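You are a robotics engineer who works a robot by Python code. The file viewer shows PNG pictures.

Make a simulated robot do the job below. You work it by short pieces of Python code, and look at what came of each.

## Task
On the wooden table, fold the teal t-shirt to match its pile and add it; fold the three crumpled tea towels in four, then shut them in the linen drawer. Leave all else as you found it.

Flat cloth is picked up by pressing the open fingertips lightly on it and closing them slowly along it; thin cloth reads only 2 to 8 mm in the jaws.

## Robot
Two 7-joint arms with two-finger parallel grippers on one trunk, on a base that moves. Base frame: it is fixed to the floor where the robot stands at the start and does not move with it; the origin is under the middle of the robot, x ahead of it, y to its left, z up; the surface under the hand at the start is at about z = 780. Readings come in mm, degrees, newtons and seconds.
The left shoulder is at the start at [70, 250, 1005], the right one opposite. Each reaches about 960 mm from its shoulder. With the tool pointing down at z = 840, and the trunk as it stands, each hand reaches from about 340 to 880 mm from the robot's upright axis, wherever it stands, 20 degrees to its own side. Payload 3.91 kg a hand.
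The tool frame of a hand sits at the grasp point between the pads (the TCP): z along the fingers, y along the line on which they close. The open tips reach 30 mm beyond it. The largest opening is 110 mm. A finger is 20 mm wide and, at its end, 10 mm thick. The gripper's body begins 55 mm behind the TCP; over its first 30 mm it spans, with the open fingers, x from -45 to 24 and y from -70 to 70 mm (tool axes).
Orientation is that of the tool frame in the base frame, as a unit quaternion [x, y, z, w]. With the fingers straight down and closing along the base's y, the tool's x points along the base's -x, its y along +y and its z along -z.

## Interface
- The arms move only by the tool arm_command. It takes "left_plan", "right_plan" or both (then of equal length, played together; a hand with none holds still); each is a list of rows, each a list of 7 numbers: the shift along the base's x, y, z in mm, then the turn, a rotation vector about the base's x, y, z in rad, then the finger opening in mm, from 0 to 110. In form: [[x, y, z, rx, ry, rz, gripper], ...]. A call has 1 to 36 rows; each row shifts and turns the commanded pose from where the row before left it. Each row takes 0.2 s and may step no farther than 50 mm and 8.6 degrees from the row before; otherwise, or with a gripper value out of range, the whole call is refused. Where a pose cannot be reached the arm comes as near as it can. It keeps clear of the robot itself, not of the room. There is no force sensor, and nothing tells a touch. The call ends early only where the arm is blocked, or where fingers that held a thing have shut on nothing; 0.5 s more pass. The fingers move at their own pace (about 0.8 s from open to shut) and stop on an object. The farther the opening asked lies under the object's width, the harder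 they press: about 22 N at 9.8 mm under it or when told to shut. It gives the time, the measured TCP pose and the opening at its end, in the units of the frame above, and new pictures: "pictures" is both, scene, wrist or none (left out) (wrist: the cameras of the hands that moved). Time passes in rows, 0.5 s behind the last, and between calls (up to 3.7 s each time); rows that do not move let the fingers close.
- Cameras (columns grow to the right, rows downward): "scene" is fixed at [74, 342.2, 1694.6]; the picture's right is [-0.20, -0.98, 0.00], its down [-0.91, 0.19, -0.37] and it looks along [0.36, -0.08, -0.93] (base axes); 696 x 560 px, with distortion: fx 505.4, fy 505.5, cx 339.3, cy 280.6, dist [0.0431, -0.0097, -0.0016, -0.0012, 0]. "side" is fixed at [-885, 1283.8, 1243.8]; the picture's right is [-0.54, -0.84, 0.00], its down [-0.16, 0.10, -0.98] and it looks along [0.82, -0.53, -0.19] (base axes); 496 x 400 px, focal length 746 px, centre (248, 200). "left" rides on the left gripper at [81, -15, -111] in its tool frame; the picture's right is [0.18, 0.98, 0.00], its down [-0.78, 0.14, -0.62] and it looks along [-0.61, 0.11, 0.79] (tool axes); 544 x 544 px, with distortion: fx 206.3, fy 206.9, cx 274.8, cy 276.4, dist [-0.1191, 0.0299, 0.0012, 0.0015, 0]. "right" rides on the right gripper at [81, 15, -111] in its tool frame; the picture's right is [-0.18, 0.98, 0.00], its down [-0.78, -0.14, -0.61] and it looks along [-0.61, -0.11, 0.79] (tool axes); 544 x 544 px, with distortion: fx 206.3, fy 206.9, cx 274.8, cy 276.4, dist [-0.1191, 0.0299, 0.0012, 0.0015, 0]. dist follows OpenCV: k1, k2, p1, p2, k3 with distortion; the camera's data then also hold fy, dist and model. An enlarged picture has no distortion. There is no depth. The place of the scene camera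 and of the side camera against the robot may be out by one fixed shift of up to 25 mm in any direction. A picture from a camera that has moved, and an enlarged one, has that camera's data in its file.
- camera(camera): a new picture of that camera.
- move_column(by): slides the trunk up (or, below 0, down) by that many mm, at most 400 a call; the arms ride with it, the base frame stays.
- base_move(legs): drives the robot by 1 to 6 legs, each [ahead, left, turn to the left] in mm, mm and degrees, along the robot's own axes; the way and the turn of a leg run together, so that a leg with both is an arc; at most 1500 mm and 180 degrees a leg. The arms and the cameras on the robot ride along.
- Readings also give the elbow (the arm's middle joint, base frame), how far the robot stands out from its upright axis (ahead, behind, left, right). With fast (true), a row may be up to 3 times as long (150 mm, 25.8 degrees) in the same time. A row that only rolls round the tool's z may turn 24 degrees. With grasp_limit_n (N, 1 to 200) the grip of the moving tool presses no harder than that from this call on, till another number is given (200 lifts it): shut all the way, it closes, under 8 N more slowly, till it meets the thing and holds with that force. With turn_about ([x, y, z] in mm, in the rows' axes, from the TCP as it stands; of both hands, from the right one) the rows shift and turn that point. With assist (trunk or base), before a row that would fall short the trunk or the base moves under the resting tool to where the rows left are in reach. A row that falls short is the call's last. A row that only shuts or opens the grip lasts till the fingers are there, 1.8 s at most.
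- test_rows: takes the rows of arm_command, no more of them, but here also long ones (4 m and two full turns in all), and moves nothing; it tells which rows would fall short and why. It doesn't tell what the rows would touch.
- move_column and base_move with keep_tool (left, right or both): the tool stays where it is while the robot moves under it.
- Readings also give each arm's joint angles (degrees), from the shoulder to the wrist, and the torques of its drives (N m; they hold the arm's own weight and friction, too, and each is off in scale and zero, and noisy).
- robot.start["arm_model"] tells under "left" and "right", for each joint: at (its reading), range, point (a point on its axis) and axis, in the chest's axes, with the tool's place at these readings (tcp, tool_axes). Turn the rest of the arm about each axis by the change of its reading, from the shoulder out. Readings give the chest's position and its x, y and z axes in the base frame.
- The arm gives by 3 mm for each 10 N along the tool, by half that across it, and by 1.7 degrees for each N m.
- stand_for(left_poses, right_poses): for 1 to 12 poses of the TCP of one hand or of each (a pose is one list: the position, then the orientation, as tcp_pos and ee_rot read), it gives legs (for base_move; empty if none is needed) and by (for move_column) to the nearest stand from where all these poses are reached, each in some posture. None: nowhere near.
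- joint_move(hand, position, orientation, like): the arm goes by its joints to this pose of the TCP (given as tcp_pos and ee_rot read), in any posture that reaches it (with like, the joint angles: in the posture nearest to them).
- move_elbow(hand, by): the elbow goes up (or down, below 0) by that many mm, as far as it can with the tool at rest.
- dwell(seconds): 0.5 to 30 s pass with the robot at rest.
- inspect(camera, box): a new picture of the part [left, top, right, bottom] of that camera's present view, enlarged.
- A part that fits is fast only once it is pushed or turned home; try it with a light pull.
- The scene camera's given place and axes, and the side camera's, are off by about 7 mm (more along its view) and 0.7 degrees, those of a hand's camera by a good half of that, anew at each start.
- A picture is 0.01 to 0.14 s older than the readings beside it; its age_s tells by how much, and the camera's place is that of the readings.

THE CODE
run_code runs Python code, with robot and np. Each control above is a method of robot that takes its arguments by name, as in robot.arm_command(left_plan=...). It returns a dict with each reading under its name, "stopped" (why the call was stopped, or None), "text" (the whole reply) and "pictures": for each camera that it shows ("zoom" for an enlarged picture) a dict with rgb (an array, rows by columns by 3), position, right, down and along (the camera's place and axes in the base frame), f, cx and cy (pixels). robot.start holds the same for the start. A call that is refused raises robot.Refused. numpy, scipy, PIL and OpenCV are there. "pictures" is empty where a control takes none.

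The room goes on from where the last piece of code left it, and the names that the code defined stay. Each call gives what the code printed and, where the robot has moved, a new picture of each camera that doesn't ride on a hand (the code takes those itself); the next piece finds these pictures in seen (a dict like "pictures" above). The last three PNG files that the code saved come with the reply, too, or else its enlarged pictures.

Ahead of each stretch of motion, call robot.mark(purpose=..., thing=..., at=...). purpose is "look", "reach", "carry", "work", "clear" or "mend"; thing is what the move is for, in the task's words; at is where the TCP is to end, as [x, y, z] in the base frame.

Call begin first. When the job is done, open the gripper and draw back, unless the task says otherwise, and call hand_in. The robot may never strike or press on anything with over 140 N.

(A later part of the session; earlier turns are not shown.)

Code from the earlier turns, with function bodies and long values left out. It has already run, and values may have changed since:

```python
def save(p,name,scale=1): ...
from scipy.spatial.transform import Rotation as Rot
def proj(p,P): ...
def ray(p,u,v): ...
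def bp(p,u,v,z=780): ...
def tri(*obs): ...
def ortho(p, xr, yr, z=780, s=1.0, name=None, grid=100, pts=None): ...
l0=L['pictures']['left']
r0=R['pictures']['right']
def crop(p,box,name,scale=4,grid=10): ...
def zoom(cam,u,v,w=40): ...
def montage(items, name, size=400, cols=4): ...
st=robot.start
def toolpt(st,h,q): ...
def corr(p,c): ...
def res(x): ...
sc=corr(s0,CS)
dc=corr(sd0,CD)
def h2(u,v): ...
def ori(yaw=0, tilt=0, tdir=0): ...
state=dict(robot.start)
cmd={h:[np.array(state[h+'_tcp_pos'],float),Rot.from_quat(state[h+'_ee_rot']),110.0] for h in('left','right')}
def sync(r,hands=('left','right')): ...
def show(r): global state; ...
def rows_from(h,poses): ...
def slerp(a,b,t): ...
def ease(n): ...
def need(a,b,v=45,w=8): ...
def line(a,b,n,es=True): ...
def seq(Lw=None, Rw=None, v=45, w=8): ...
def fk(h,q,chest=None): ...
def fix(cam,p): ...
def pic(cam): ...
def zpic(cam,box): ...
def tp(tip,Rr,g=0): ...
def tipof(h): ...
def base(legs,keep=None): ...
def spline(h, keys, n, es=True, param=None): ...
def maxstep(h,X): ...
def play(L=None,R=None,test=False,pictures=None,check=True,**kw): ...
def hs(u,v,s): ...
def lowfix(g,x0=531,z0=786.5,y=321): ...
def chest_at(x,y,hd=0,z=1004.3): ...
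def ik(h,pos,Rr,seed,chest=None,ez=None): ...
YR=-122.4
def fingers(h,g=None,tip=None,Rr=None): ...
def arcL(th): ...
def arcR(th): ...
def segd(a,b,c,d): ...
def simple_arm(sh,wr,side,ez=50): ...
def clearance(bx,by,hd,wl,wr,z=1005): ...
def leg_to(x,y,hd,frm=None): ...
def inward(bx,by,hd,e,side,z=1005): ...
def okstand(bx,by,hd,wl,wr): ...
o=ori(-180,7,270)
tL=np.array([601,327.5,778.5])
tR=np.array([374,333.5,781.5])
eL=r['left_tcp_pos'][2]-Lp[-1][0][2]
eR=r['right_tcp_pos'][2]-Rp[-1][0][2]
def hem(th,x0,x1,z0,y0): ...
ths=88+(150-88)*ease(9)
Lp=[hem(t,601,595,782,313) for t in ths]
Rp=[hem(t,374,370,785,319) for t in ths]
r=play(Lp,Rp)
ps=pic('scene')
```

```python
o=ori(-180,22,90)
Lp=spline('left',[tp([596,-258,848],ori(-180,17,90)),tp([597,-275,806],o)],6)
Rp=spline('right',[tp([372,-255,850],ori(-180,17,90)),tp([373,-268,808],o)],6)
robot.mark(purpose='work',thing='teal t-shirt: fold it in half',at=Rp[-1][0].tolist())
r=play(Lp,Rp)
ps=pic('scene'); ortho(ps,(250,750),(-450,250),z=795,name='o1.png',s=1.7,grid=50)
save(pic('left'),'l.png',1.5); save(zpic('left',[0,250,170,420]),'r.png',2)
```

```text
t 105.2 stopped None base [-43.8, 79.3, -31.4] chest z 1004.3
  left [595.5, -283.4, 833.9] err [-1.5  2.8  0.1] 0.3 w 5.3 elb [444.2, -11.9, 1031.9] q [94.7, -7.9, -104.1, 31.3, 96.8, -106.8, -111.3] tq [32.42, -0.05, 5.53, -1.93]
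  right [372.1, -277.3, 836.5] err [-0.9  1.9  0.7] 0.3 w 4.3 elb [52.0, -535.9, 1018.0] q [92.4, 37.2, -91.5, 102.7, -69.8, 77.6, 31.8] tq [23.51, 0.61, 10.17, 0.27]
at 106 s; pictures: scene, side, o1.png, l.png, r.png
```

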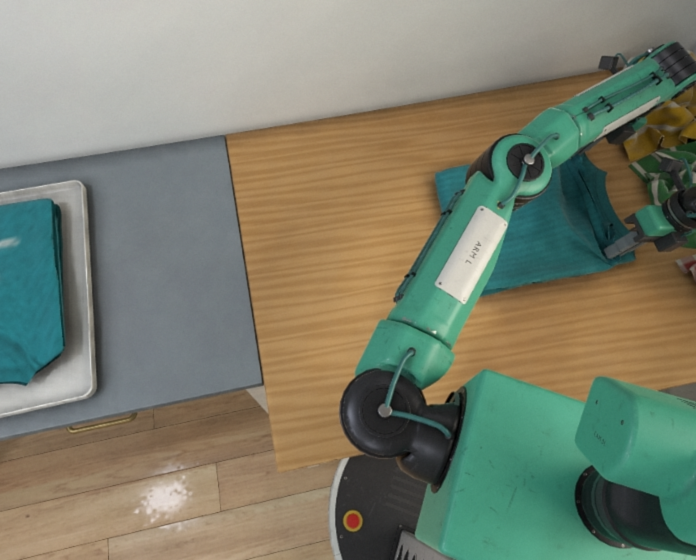

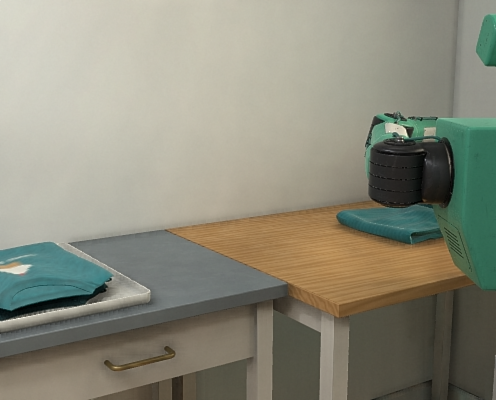

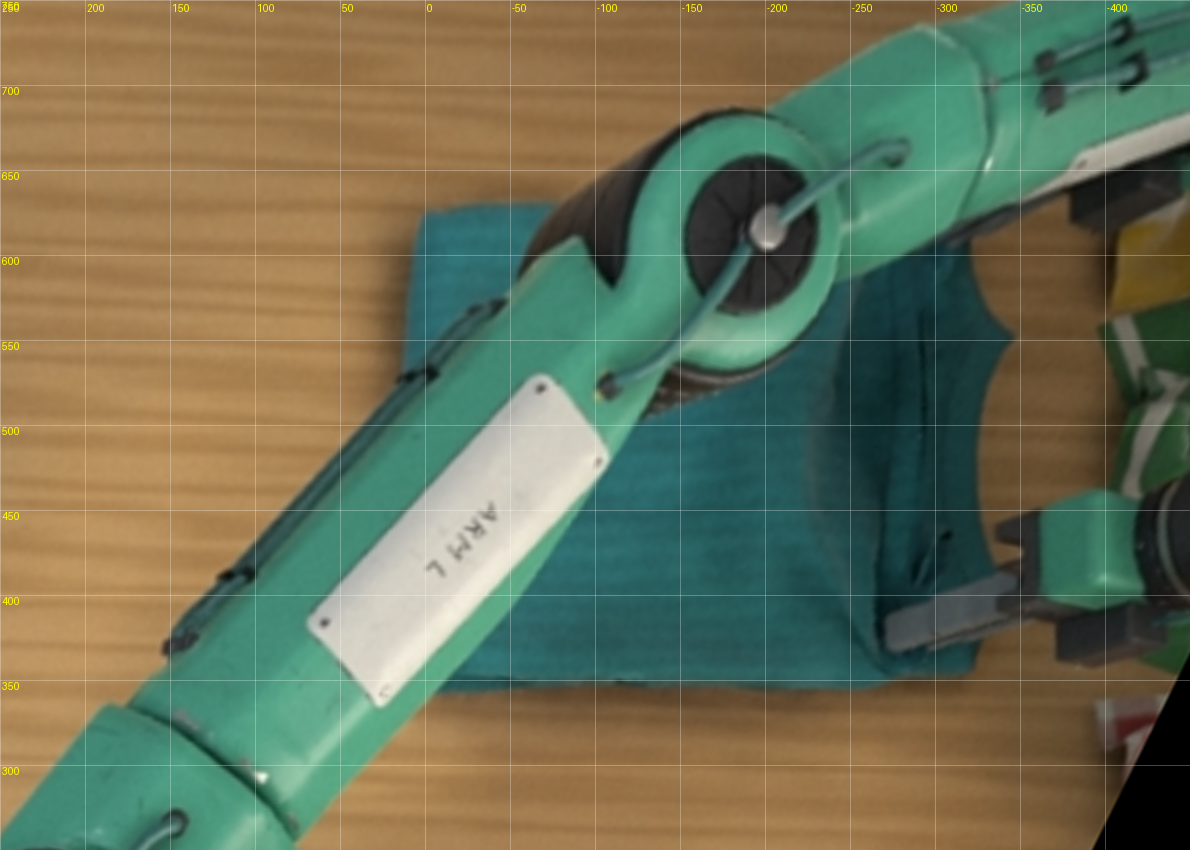

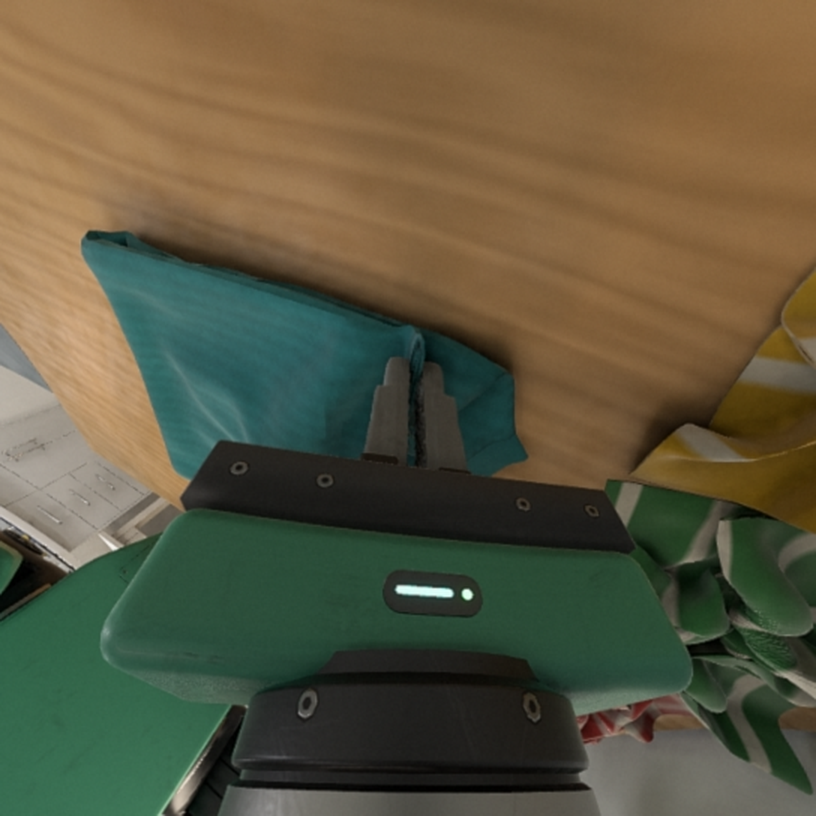

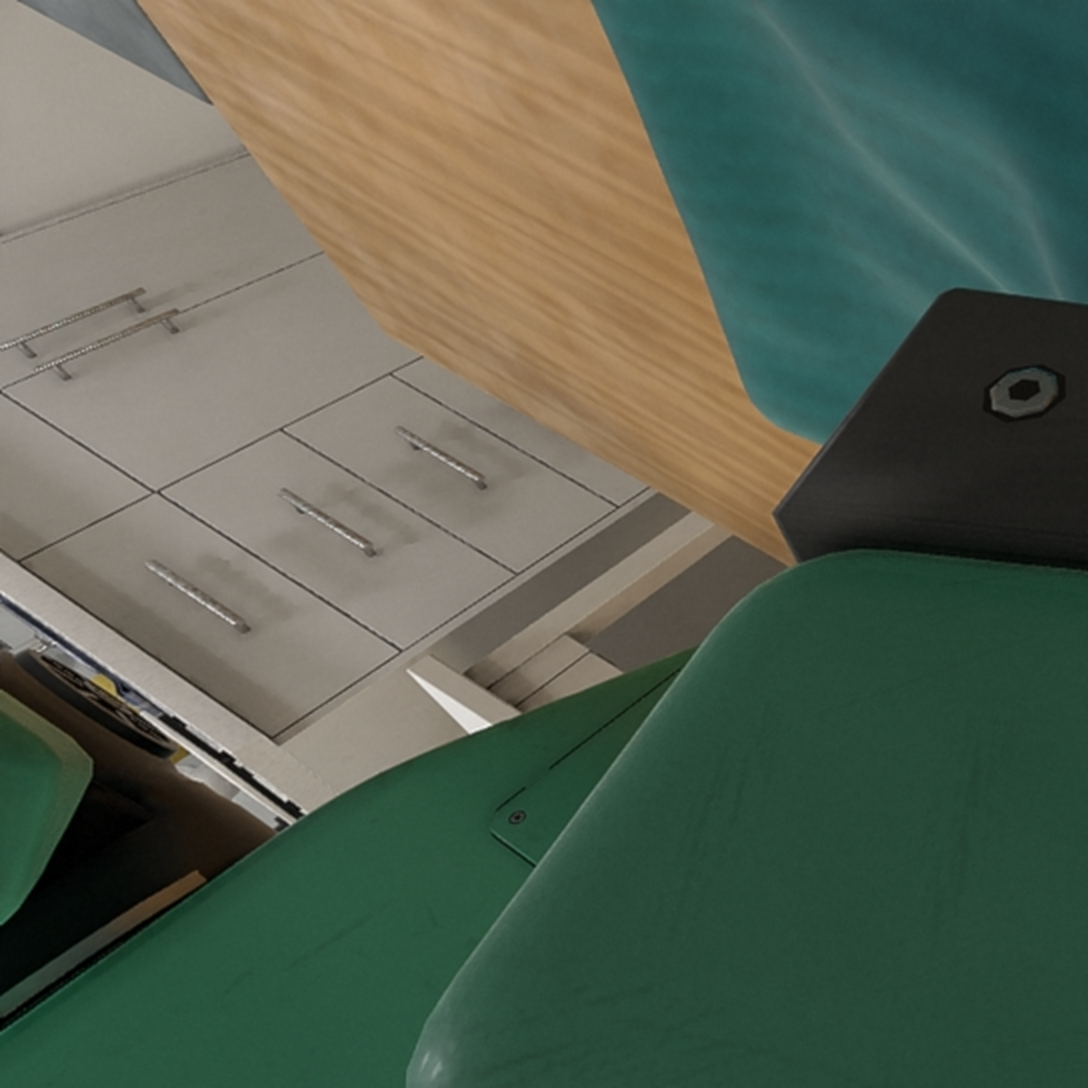

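```python
o=ori(-180,22,90)
def rel(x,y,z): return [tp([x,y,z+2.5],o,14),tp([x,y-2,z+5],o,26),tp([x,y-9,z+10],ori(-180,19,90),28),tp([x,y-15,z+26],ori(-180,14,90),30),tp([x,y-12,z+48],ori(-180,8,90),34)]
Lp=rel(597,-275,806); Rp=rel(373,-268,808)
def ext(h,X,keys,n,**k):
    sv=cmd[h]; cmd[h]=list(X[-1]); Y=spline(h,keys,n,**k); cmd[h]=sv; return X+Y
Lp=ext('left',Lp,[tp([597,-220,875],ori(-180,0,90),44),tp([597,-60,870],ori(-180,8,270),48),tp([597,-10,845],ori(-180,10,270),48)],9)
Rp=ext('right',Rp,[tp([373,-215,875],ori(-180,0,90),44),tp([373,-55,870],ori(-180,8,270),48),tp([373,-2,845],ori(-180,10,270),48)],9)
robot.mark(purpose='reach',thing='teal t-shirt: let go of the hem and go to the fold end',at=Rp[-1][0].tolist())
r=play(Lp,Rp)
pl=pic('left');pr=pic('right')
ortho(pl,(300,690),(-380,80),z=795,name='o1.png',s=2,grid=20,pts=fingers('left'))
ortho(pr,(290,450),(-90,70),z=795,name='o2.png',s=4,grid=20,pts=fingers('right'))
save(zpic('side',[320,185,450,260]),'z1.png',2)
```

```text
t 109.5 stopped None base [-43.8, 79.3, -31.3] chest z 1003.9
  left [595.9, -1.6, 873.9] err [-1.1  3.2 -0.6] 0.5 w 47.0 elb [519.1, 394.0, 1055.1] q [102.3, 54.1, -97.1, 104.9, 99.0, -81.3, -98.0] tq [22.2, -2.7, 11.95, -1.14]
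  right [372.3, 5.0, 875.0] err [-0.7  1.8  0.5] 0.5 w 47.3 elb [243.9, -305.0, 1128.1] q [108.6, -7.4, -95.8, 99.6, -75.7, 88.6, 73.1] tq [21.34, 4.16, 10.16, -3.42]
at 110 s; pictures: scene, side, o1.png, o2.png, z1.png
```

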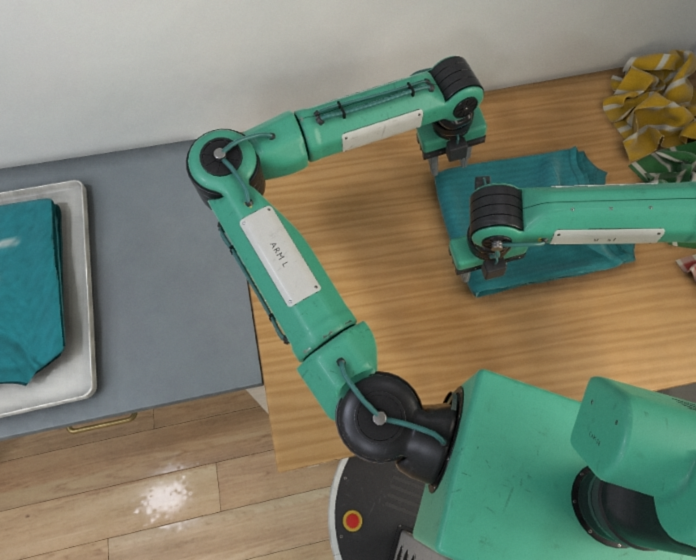

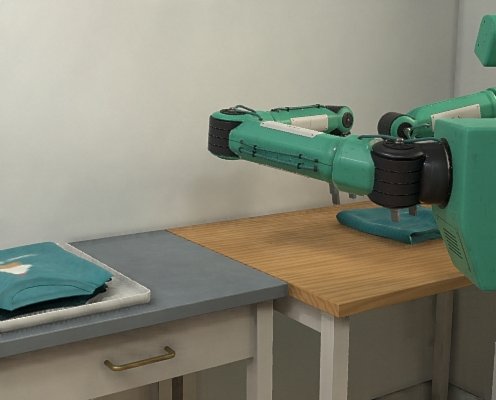

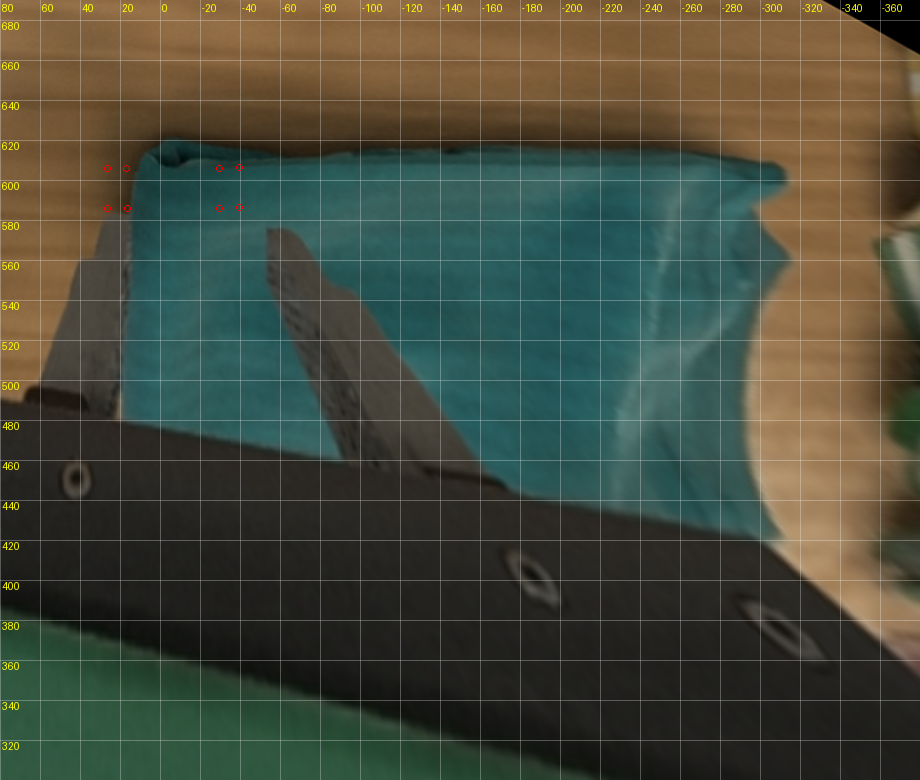

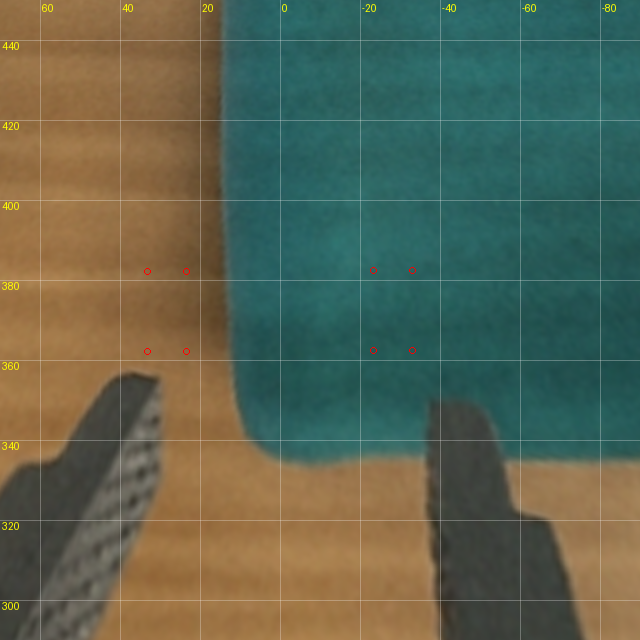

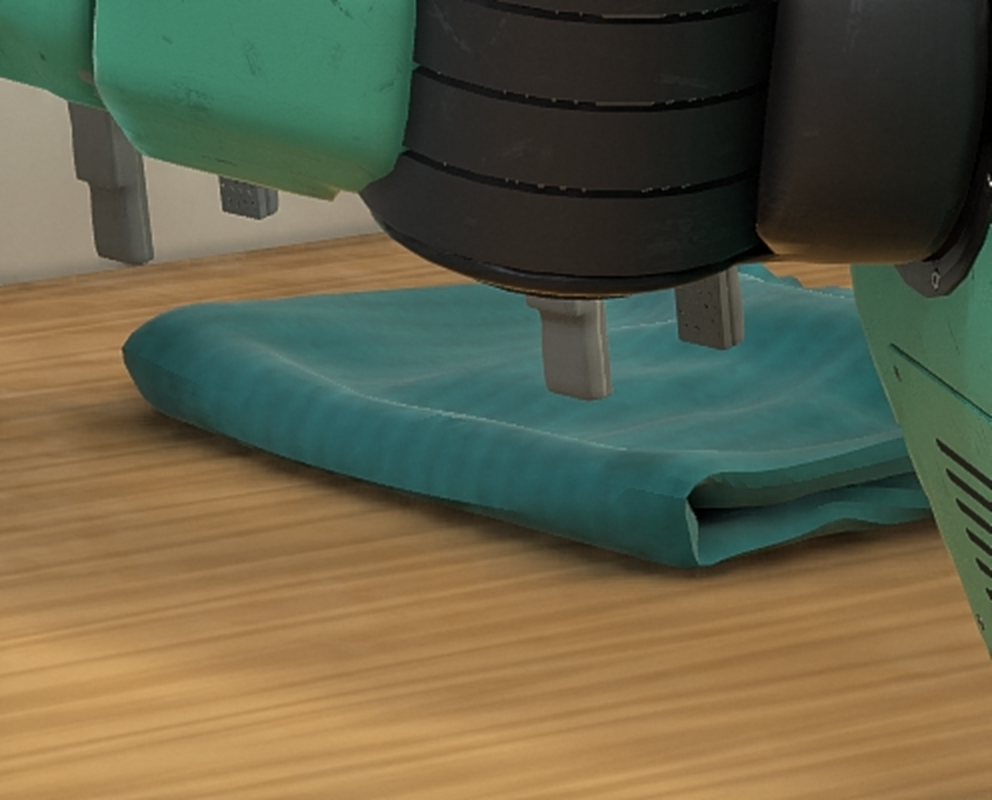

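```python
def scoop(edge,inward_deg,zt,yaw,tilt=20,g0=46,rise=5,gs=None,gap=4):
    # outer finger slides on the table toward the inner one
    a=np.radians(inward_deg); n=np.array([np.cos(a),np.sin(a),0]); o=ori(yaw,tilt,inward_deg); t=np.radians(tilt)
    e=np.array([edge[0],edge[1],zt],float)-n*gap
    def at(g,dz=0):
        outer=e+n*(g0-g)*np.cos(t)*0.9
        return tp(outer+n*g/2*np.cos(t)+[0,0,g/2*np.sin(t)+dz],o,g)
    if gs is None: gs=[g for g in np.arange(g0-8,11,-8.)]
    cl=[at(g,rise*max(0,1-g/(0.6*g0))) for g in gs]
    last=at(6,rise); cl+=[(last[0],last[1],0)]*2
    return at,cl
atL,clL=scoop([588,14],270,778.5,-180); atR,clR=scoop([368,14],270,782,-180)
Lp=spline('left',[atL(46,22),atL(46)],5)+[atL(46)]; Rp=spline('right',[atR(46,22),atR(46)],5)+[atR(46)]
robot.mark(purpose='reach',thing='folded teal t-shirt, fold end',at=clR[-1][0].tolist())
r=play(Lp+clL,Rp+clR)
save(zpic('right',[190,170,360,330]),'r.png',1.5); save(zpic('left',[190,170,360,330]),'l.png',1.5); save(zpic('side',[320,185,450,260]),'z1.png',2)
```

```text
t 112.4 stopped None base [-43.8, 79.2, -31.4] chest z 1003.9
  left [586.1, -5.6, 816.6] err [-1.9  2.8  3.9] 0.3 w 7.9 elb [511.1, 422.8, 1022.0] q [95.2, 58.9, -97.6, 109.6, 94.3, -66.0, -98.8] tq [15.74, -1.22, 7.06, 0.48]
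  right [367.8, -5.7, 819.3] err [-0.2  2.7  3.1] 0.2 w 8.4 elb [257.2, -274.9, 1118.1] q [107.8, -12.4, -103.8, 99.0, -79.8, 90.1, 76.1] tq [15.85, 4.08, 6.51, -1.18]
at 113 s; pictures: scene, side, r.png, l.png, z1.png
```

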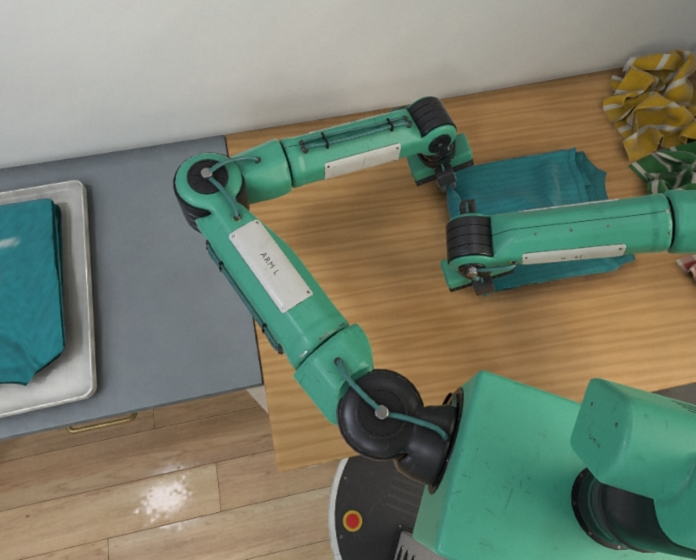

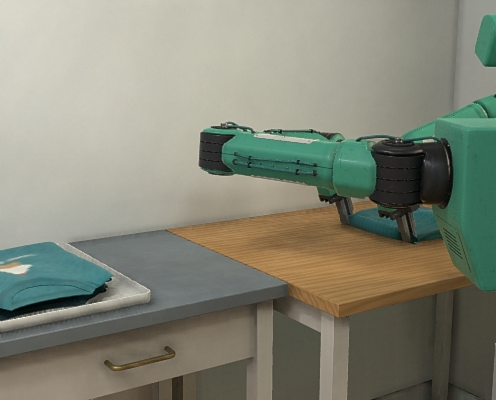

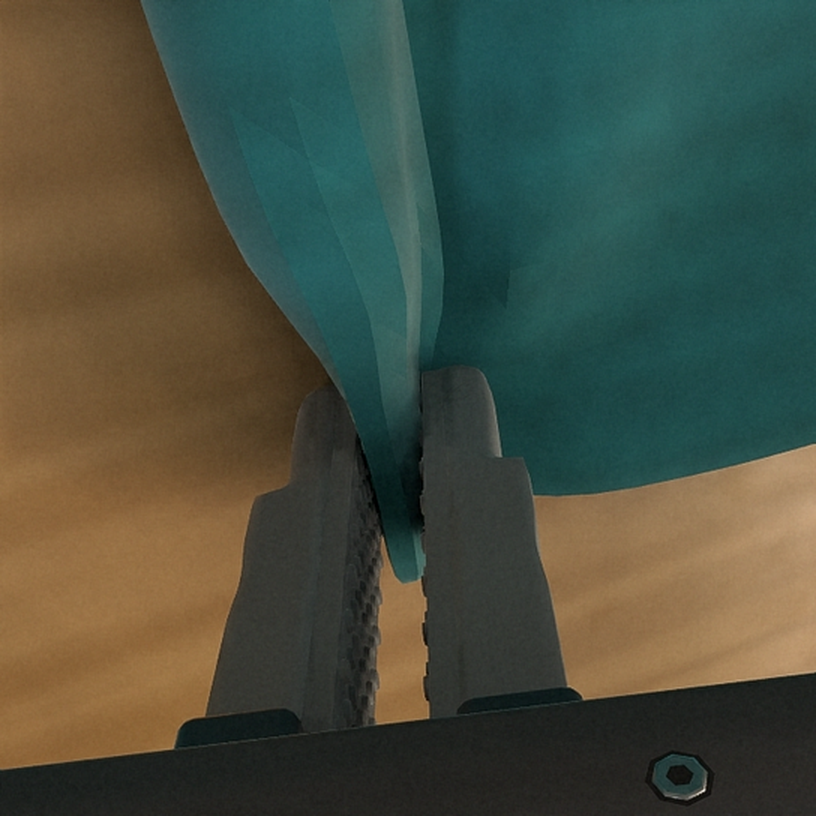

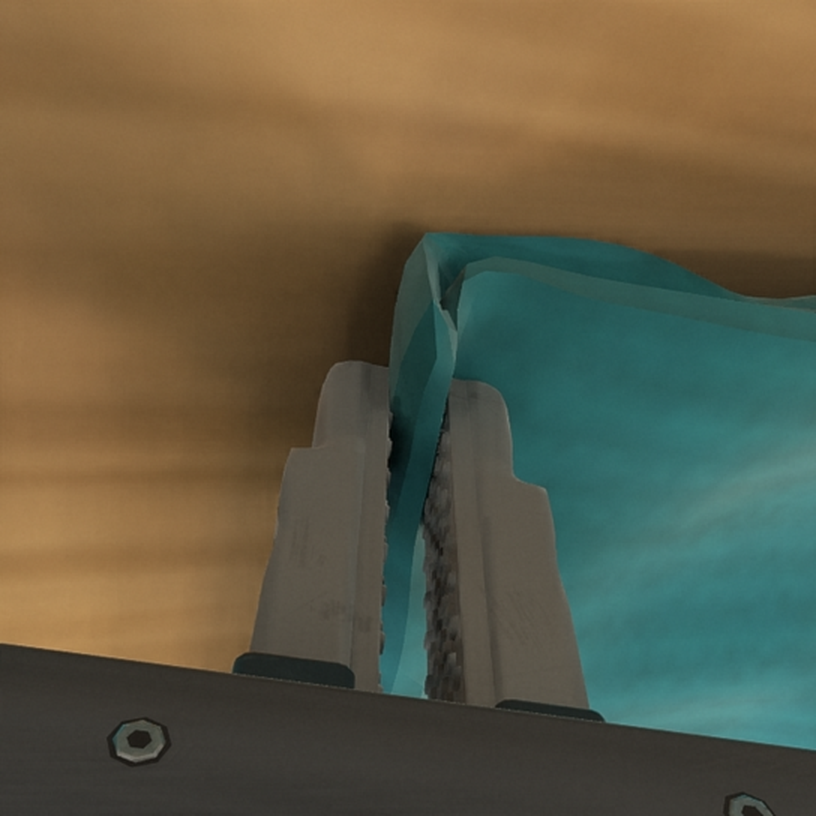

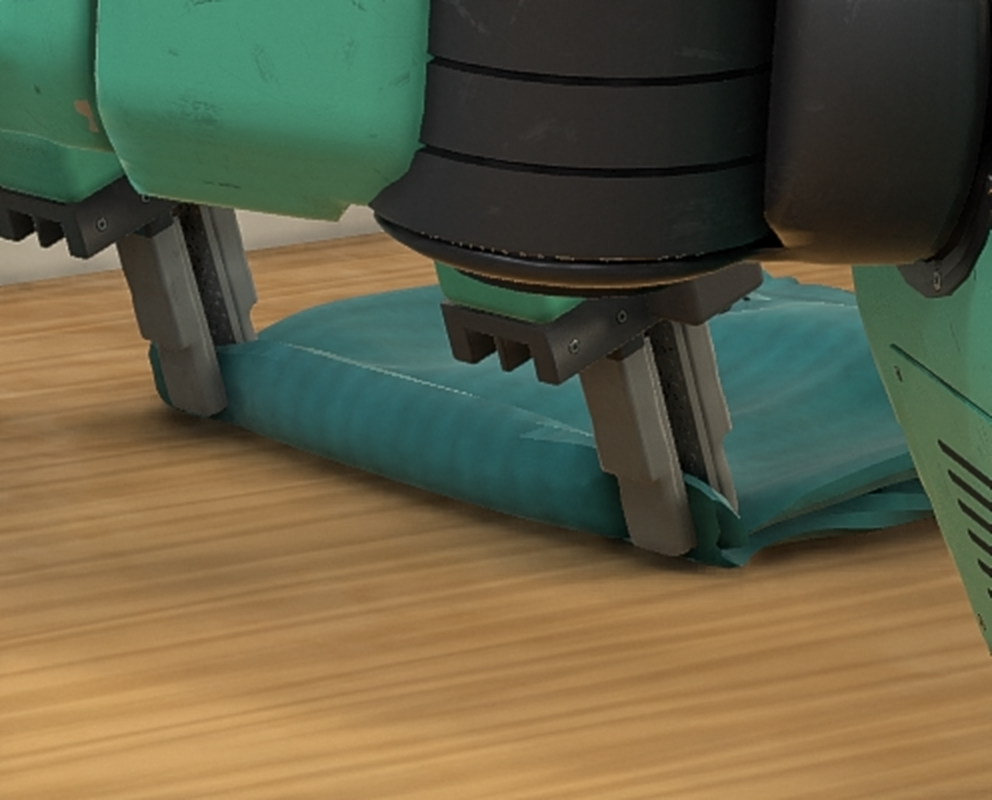

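```python
def handcam(h,pos,Rr):
    b={'left':l0,'right':r0}[h]; Rs=Rot.from_quat(st[h+'_ee_rot']); D=Rr*Rs.inv(); q=dict(b)
    q['position']=np.asarray(pos)+D.apply(b['position']-np.array(st[h+'_tcp_pos']))
    for k in('right','down','along'): q[k]=D.apply(b[k])
    return q
c=handcam('right',[155.3,-151.1,813.9],ori(YR))
print('stool feet',bp(c,243/1.5,428/1.5,0),bp(c,312/1.5,459/1.5,0),'basket',bp(c,185/1.5,490/1.5,0))
print('table leg',bp(dc,321,390,560),bp(dc,335,390,560))
Lp=spline('left',[tp([588,-40,870],ori(-180,12,270)),tp([588,-110,990],ori(-180,0,270))],9)
Rp=spline('right',[tp([368,-40,873],ori(-180,12,270)),tp([368,-110,993],ori(-180,0,270))],9)
robot.mark(purpose='carry',thing='folded teal t-shirt',at=[368,-110,1230])
r=play(Lp,Rp)
def column(by):
    r=robot.move_column(by=by); sync(r); show(r); return r
r=column(210)
save(zpic('side',[300,60,496,260]),'z1.png',2); save(pic('right'),'r.png',1.5)
```

```text
stool feet [-827.878 -201.189    0.   ] [-758.533 -501.906    0.   ] basket [-1455.036  -187.612     0.   ]
table leg [211.983 375.46  560.   ] [196.494 351.635 560.   ]
t 115.7 stopped None base [-43.8, 79.3, -31.3] chest z 1003.8
  left [586.6, -107.0, 1020.7] err [-1.4  3.   0.7] 0.4 w 7.2 elb [523.0, 253.0, 1142.1] q [113.4, 31.8, -94.4, 83.4, 108.5, -100.2, -96.0] tq [26.82, -1.09, 10.93, -2.15]
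  right [367.6, -108.3, 1023.2] err [-0.4  1.7  0.2] 0.3 w 7.7 elb [161.1, -413.1, 1169.0] q [114.4, 12.0, -84.2, 100.4, -64.7, 95.9, 59.3] tq [22.38, 2.13, 9.71, -3.54]
t 118.7 stopped None base [-43.8, 79.3, -31.3] chest z 1213.5
  left [587.7, -107.2, 1229.3] err [0. 0. 0.] 0.0 w 7.2 elb [523.1, 254.0, 1352.1] q [113.5, 31.9, -94.6, 83.5, 108.7, -100.0, -96.0] tq [27.96, -2.06, 11.51, -2.15]
  right [368.6, -108.5, 1232.2] err [0. 0. 0.] 0.0 w 7.7 elb [160.0, -412.9, 1380.1] q [114.6, 12.1, -84.5, 100.5, -64.6, 95.6, 59.3] tq [22.07, 2.68, 9.84, -3.87]
at 119 s; pictures: scene, side, z1.png, r.png
```

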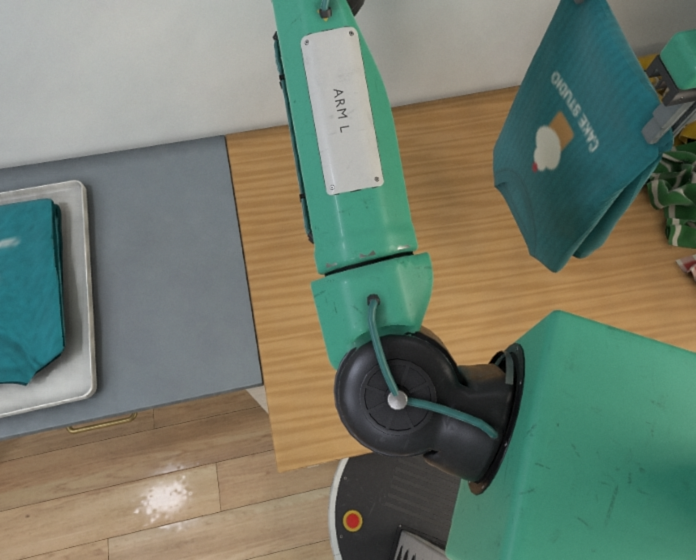

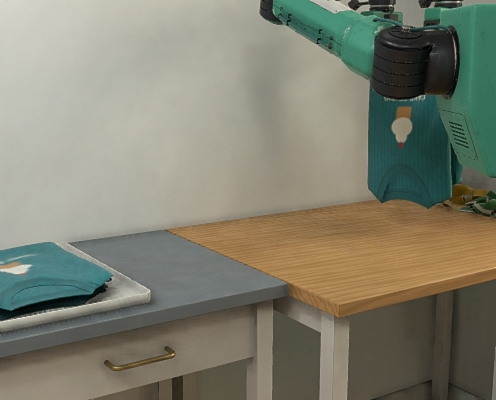

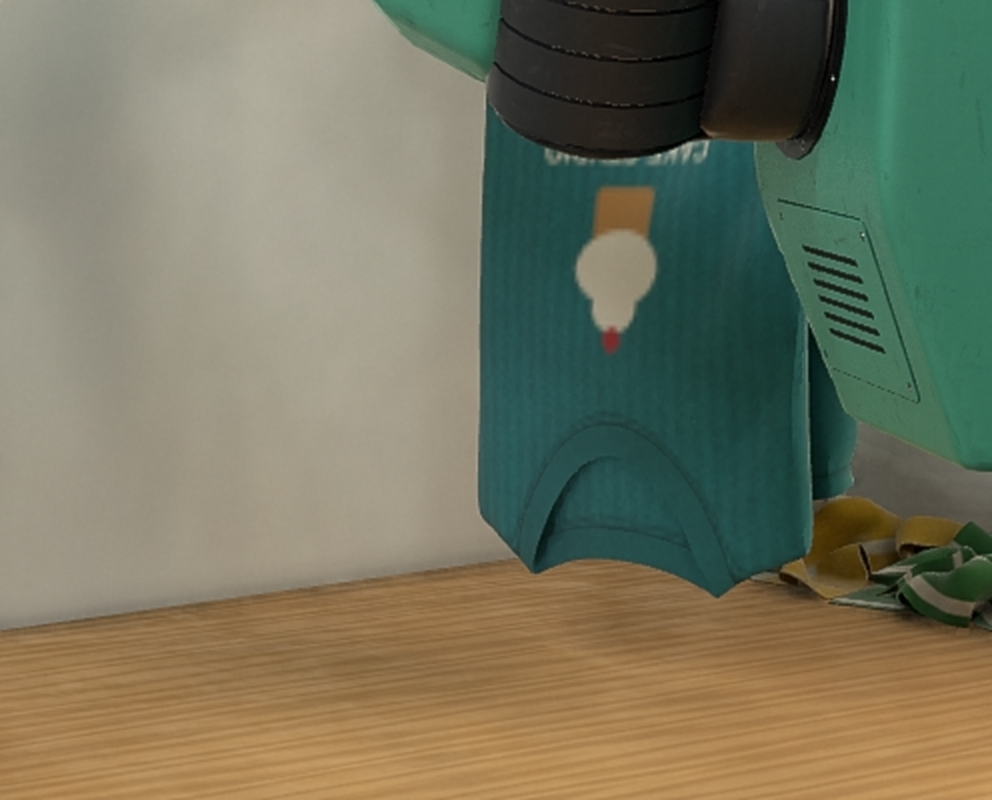

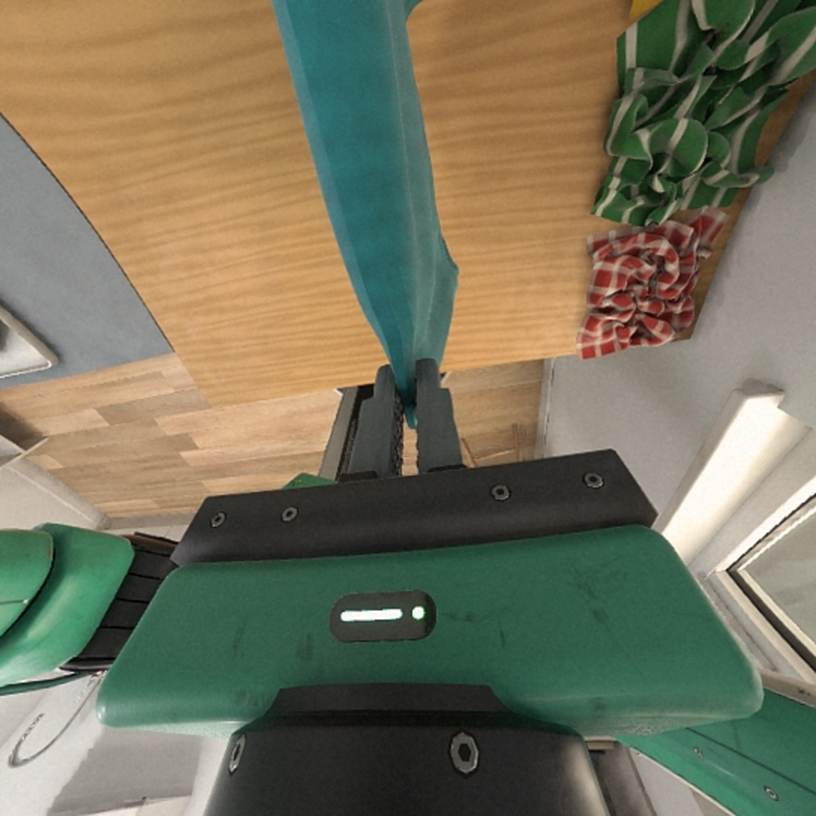

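```python
TW={'r':pic('right'),'l':pic('left'),'rz1':zpic('right',[370,120,500,250]),'rz2':zpic('right',[380,0,544,164]),'s':zpic('scene',[596,40,696,290])}
save(TW['rz1'],'z1.png',2); save(TW['l'],'l.png',1.5)
print('neck pts',[tri((sc,*a),(dc,*b)) for a,b in(((556,272),(429,209)),((494,186),(382,204)))])
bx,by,bh=state['robot x, y, heading']; Rb=Rot.from_euler('z',bh,degrees=True)
m0=(cmd['left'][0]+cmd['right'][0])/2; m1=np.array([bx,by,m0[2]])+Rb.apply([440,0,0]); half=111
tot=90+bh
Lp=[];Rp=[]
for t in ease(12):
    a=np.radians(tot*t); m=m0+(m1-m0)*t; d=np.array([np.cos(a),np.sin(a),0])*half
    Lp.append((m+d-[0,0,1.5],ori(-180+tot*t),0)); Rp.append((m-d+[0,0,1.5],ori(-180+tot*t),0))
robot.mark(purpose='carry',thing='folded teal t-shirt, to its pile',at=[370,775,1230])
r=play(Lp,Rp)
l1=leg_to(-250,260,0); l2=leg_to(-70,885,0,frm=(-250,260,0))
r=base([l1,l2])
save(pic('left'),'r.png',1.5)
```

```text
neck pts [(array([ 358.168, -108.448,  857.385]), [27.5, 27.5]), (array([544.433, -89.152, 837.235]), [0.6, 0.6])]
t 123.3 stopped None base [-43.8, 79.3, -31.4] chest z 1213.7
  left [388.1, -54.3, 1229.5] err [-1.7  0.1  0.2] 0.3 w 7.0 elb [497.1, 300.9, 1403.8] q [125.0, 36.4, -96.1, 116.6, 121.8, -90.8, -11.1] tq [21.22, -2.03, 9.92, -3.58]
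  right [272.3, -243.7, 1233.6] err [-2.2  0.4  1.3] 0.3 w 7.4 elb [40.9, -519.9, 1339.1] q [111.2, 35.7, -79.4, 116.2, -63.8, 102.2, -5.0] tq [20.59, -2.25, 9.05, -3.23]
t 128.7 stopped None base [-67.4, 891.8, -0.7] chest z 1213.8
  left [370.5, 994.3, 1230.5] err [0. 0. 0.] 0.0 w 6.7 elb [282.9, 1355.8, 1405.1] q [125.2, 36.2, -96.1, 116.6, 121.7, -91.0, -11.0] tq [19.84, -2.1, 9.05, -4.08]
  right [368.3, 773.0, 1233.5] err [0. 0. 0.] 0.0 w 7.4 elb [310.0, 418.2, 1339.2] q [111.2, 35.7, -79.4, 116.2, -63.9, 102.2, -5.0] tq [19.73, -1.41, 8.76, -4.73]
at 129 s; pictures: scene, side, z1.png, l.png, r.png
```

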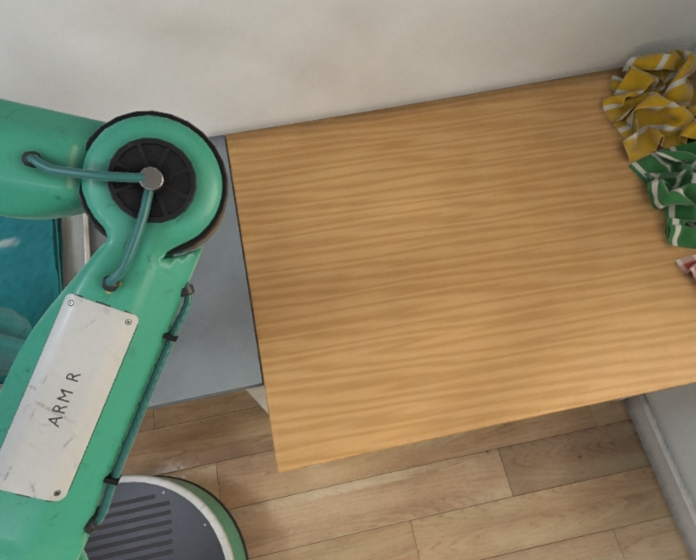

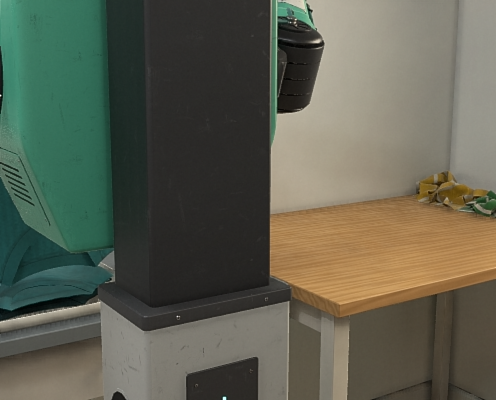

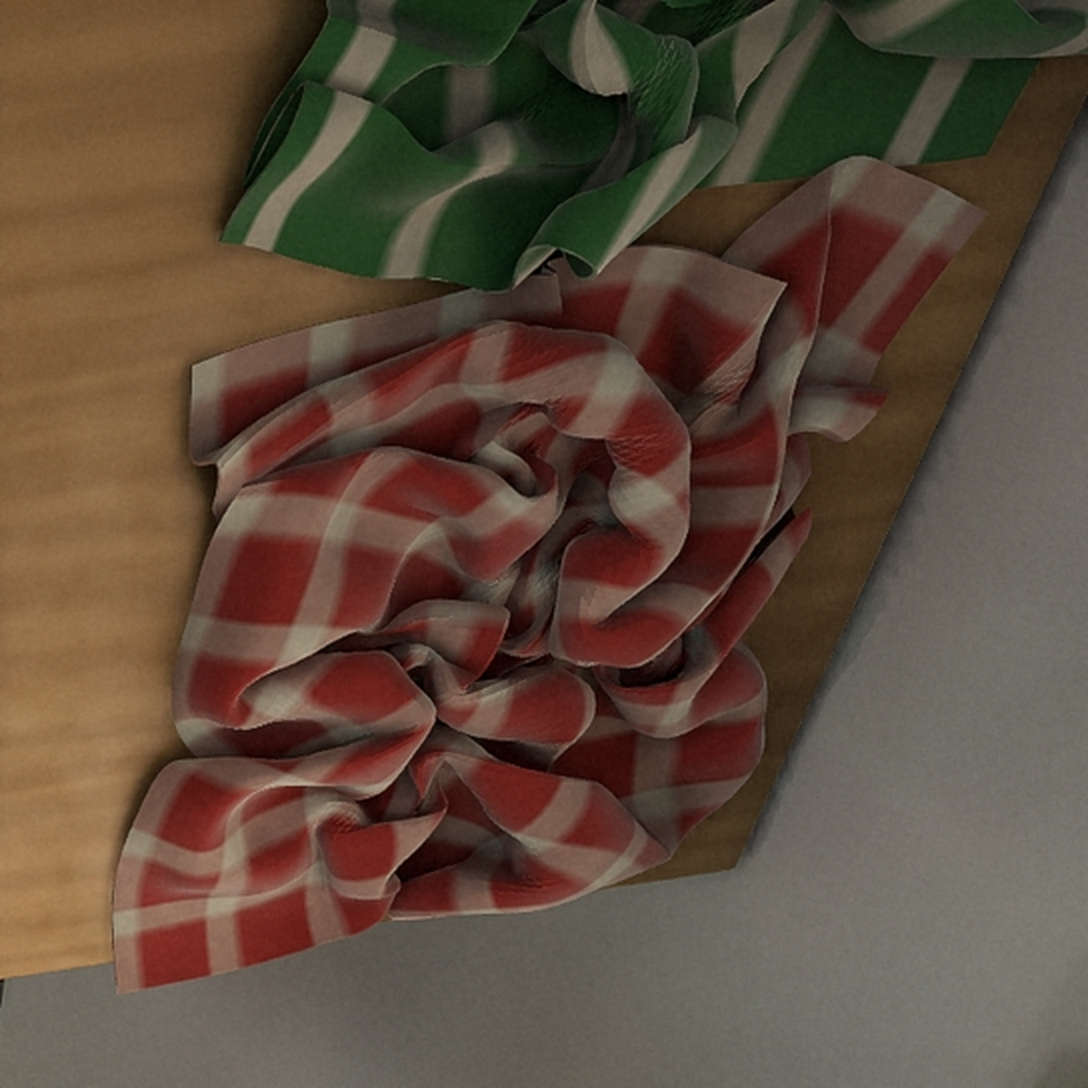

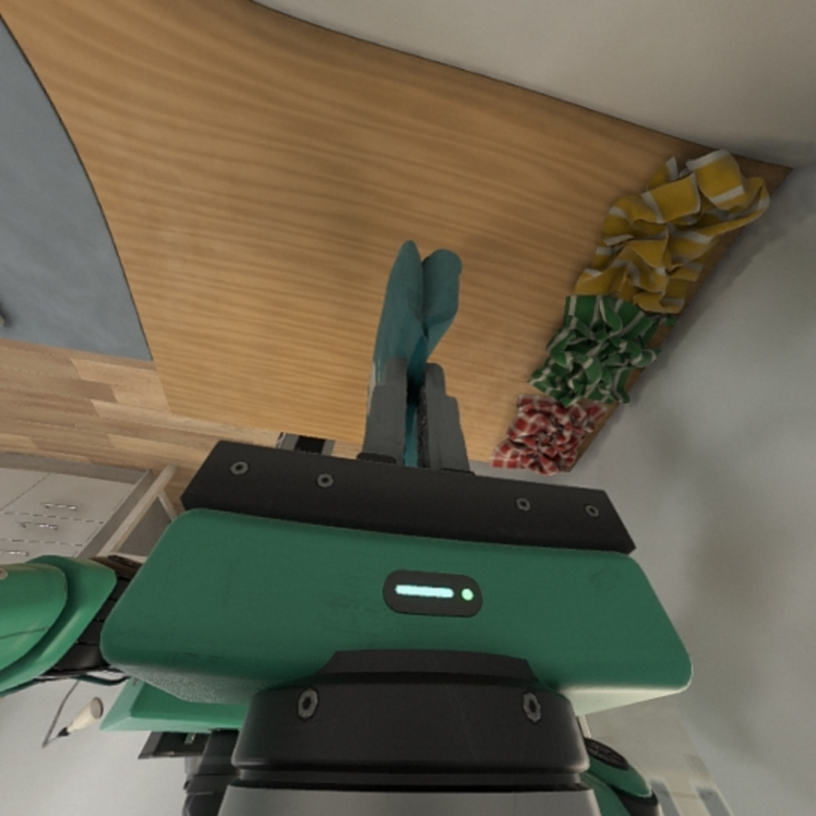

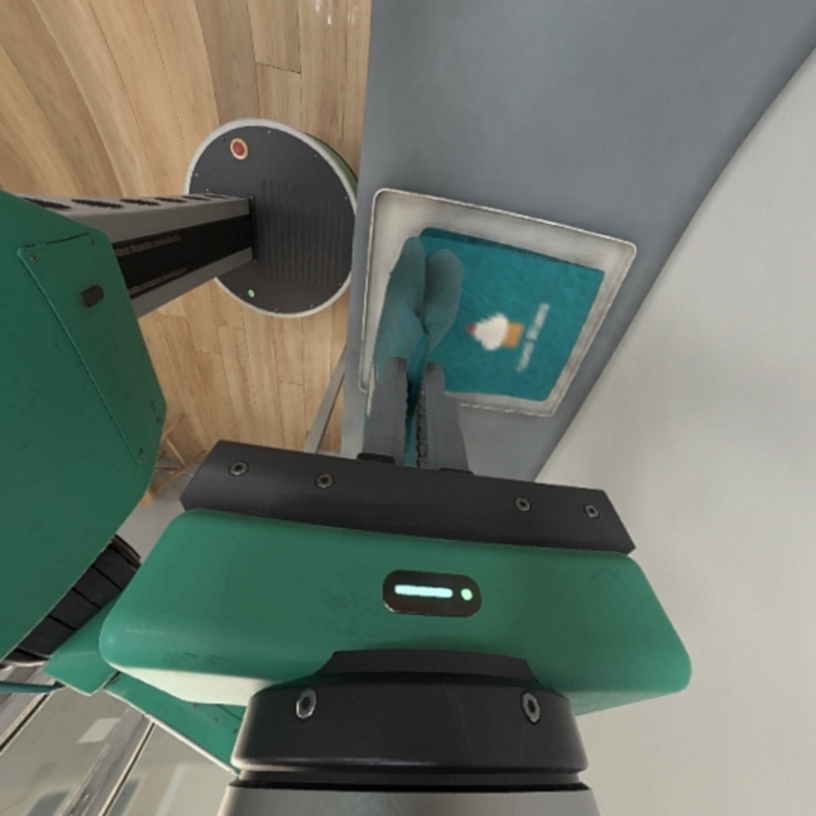

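```python
pl=zpic('left',[230,110,440,300]); pr=pic('right')
save(pl,'z1.png',2); save(pr,'r.png',2)
save(zpic('side',[0,220,120,340]),'z2.png',2)
ortho(pl,(250,800),(650,1120),z=815,name='o1.png',s=2,grid=50)
save(pl,'z1.png',2); save(pr,'r.png',2)
```

```text
at 130 s; pictures: o1.png, z1.png, r.png
```

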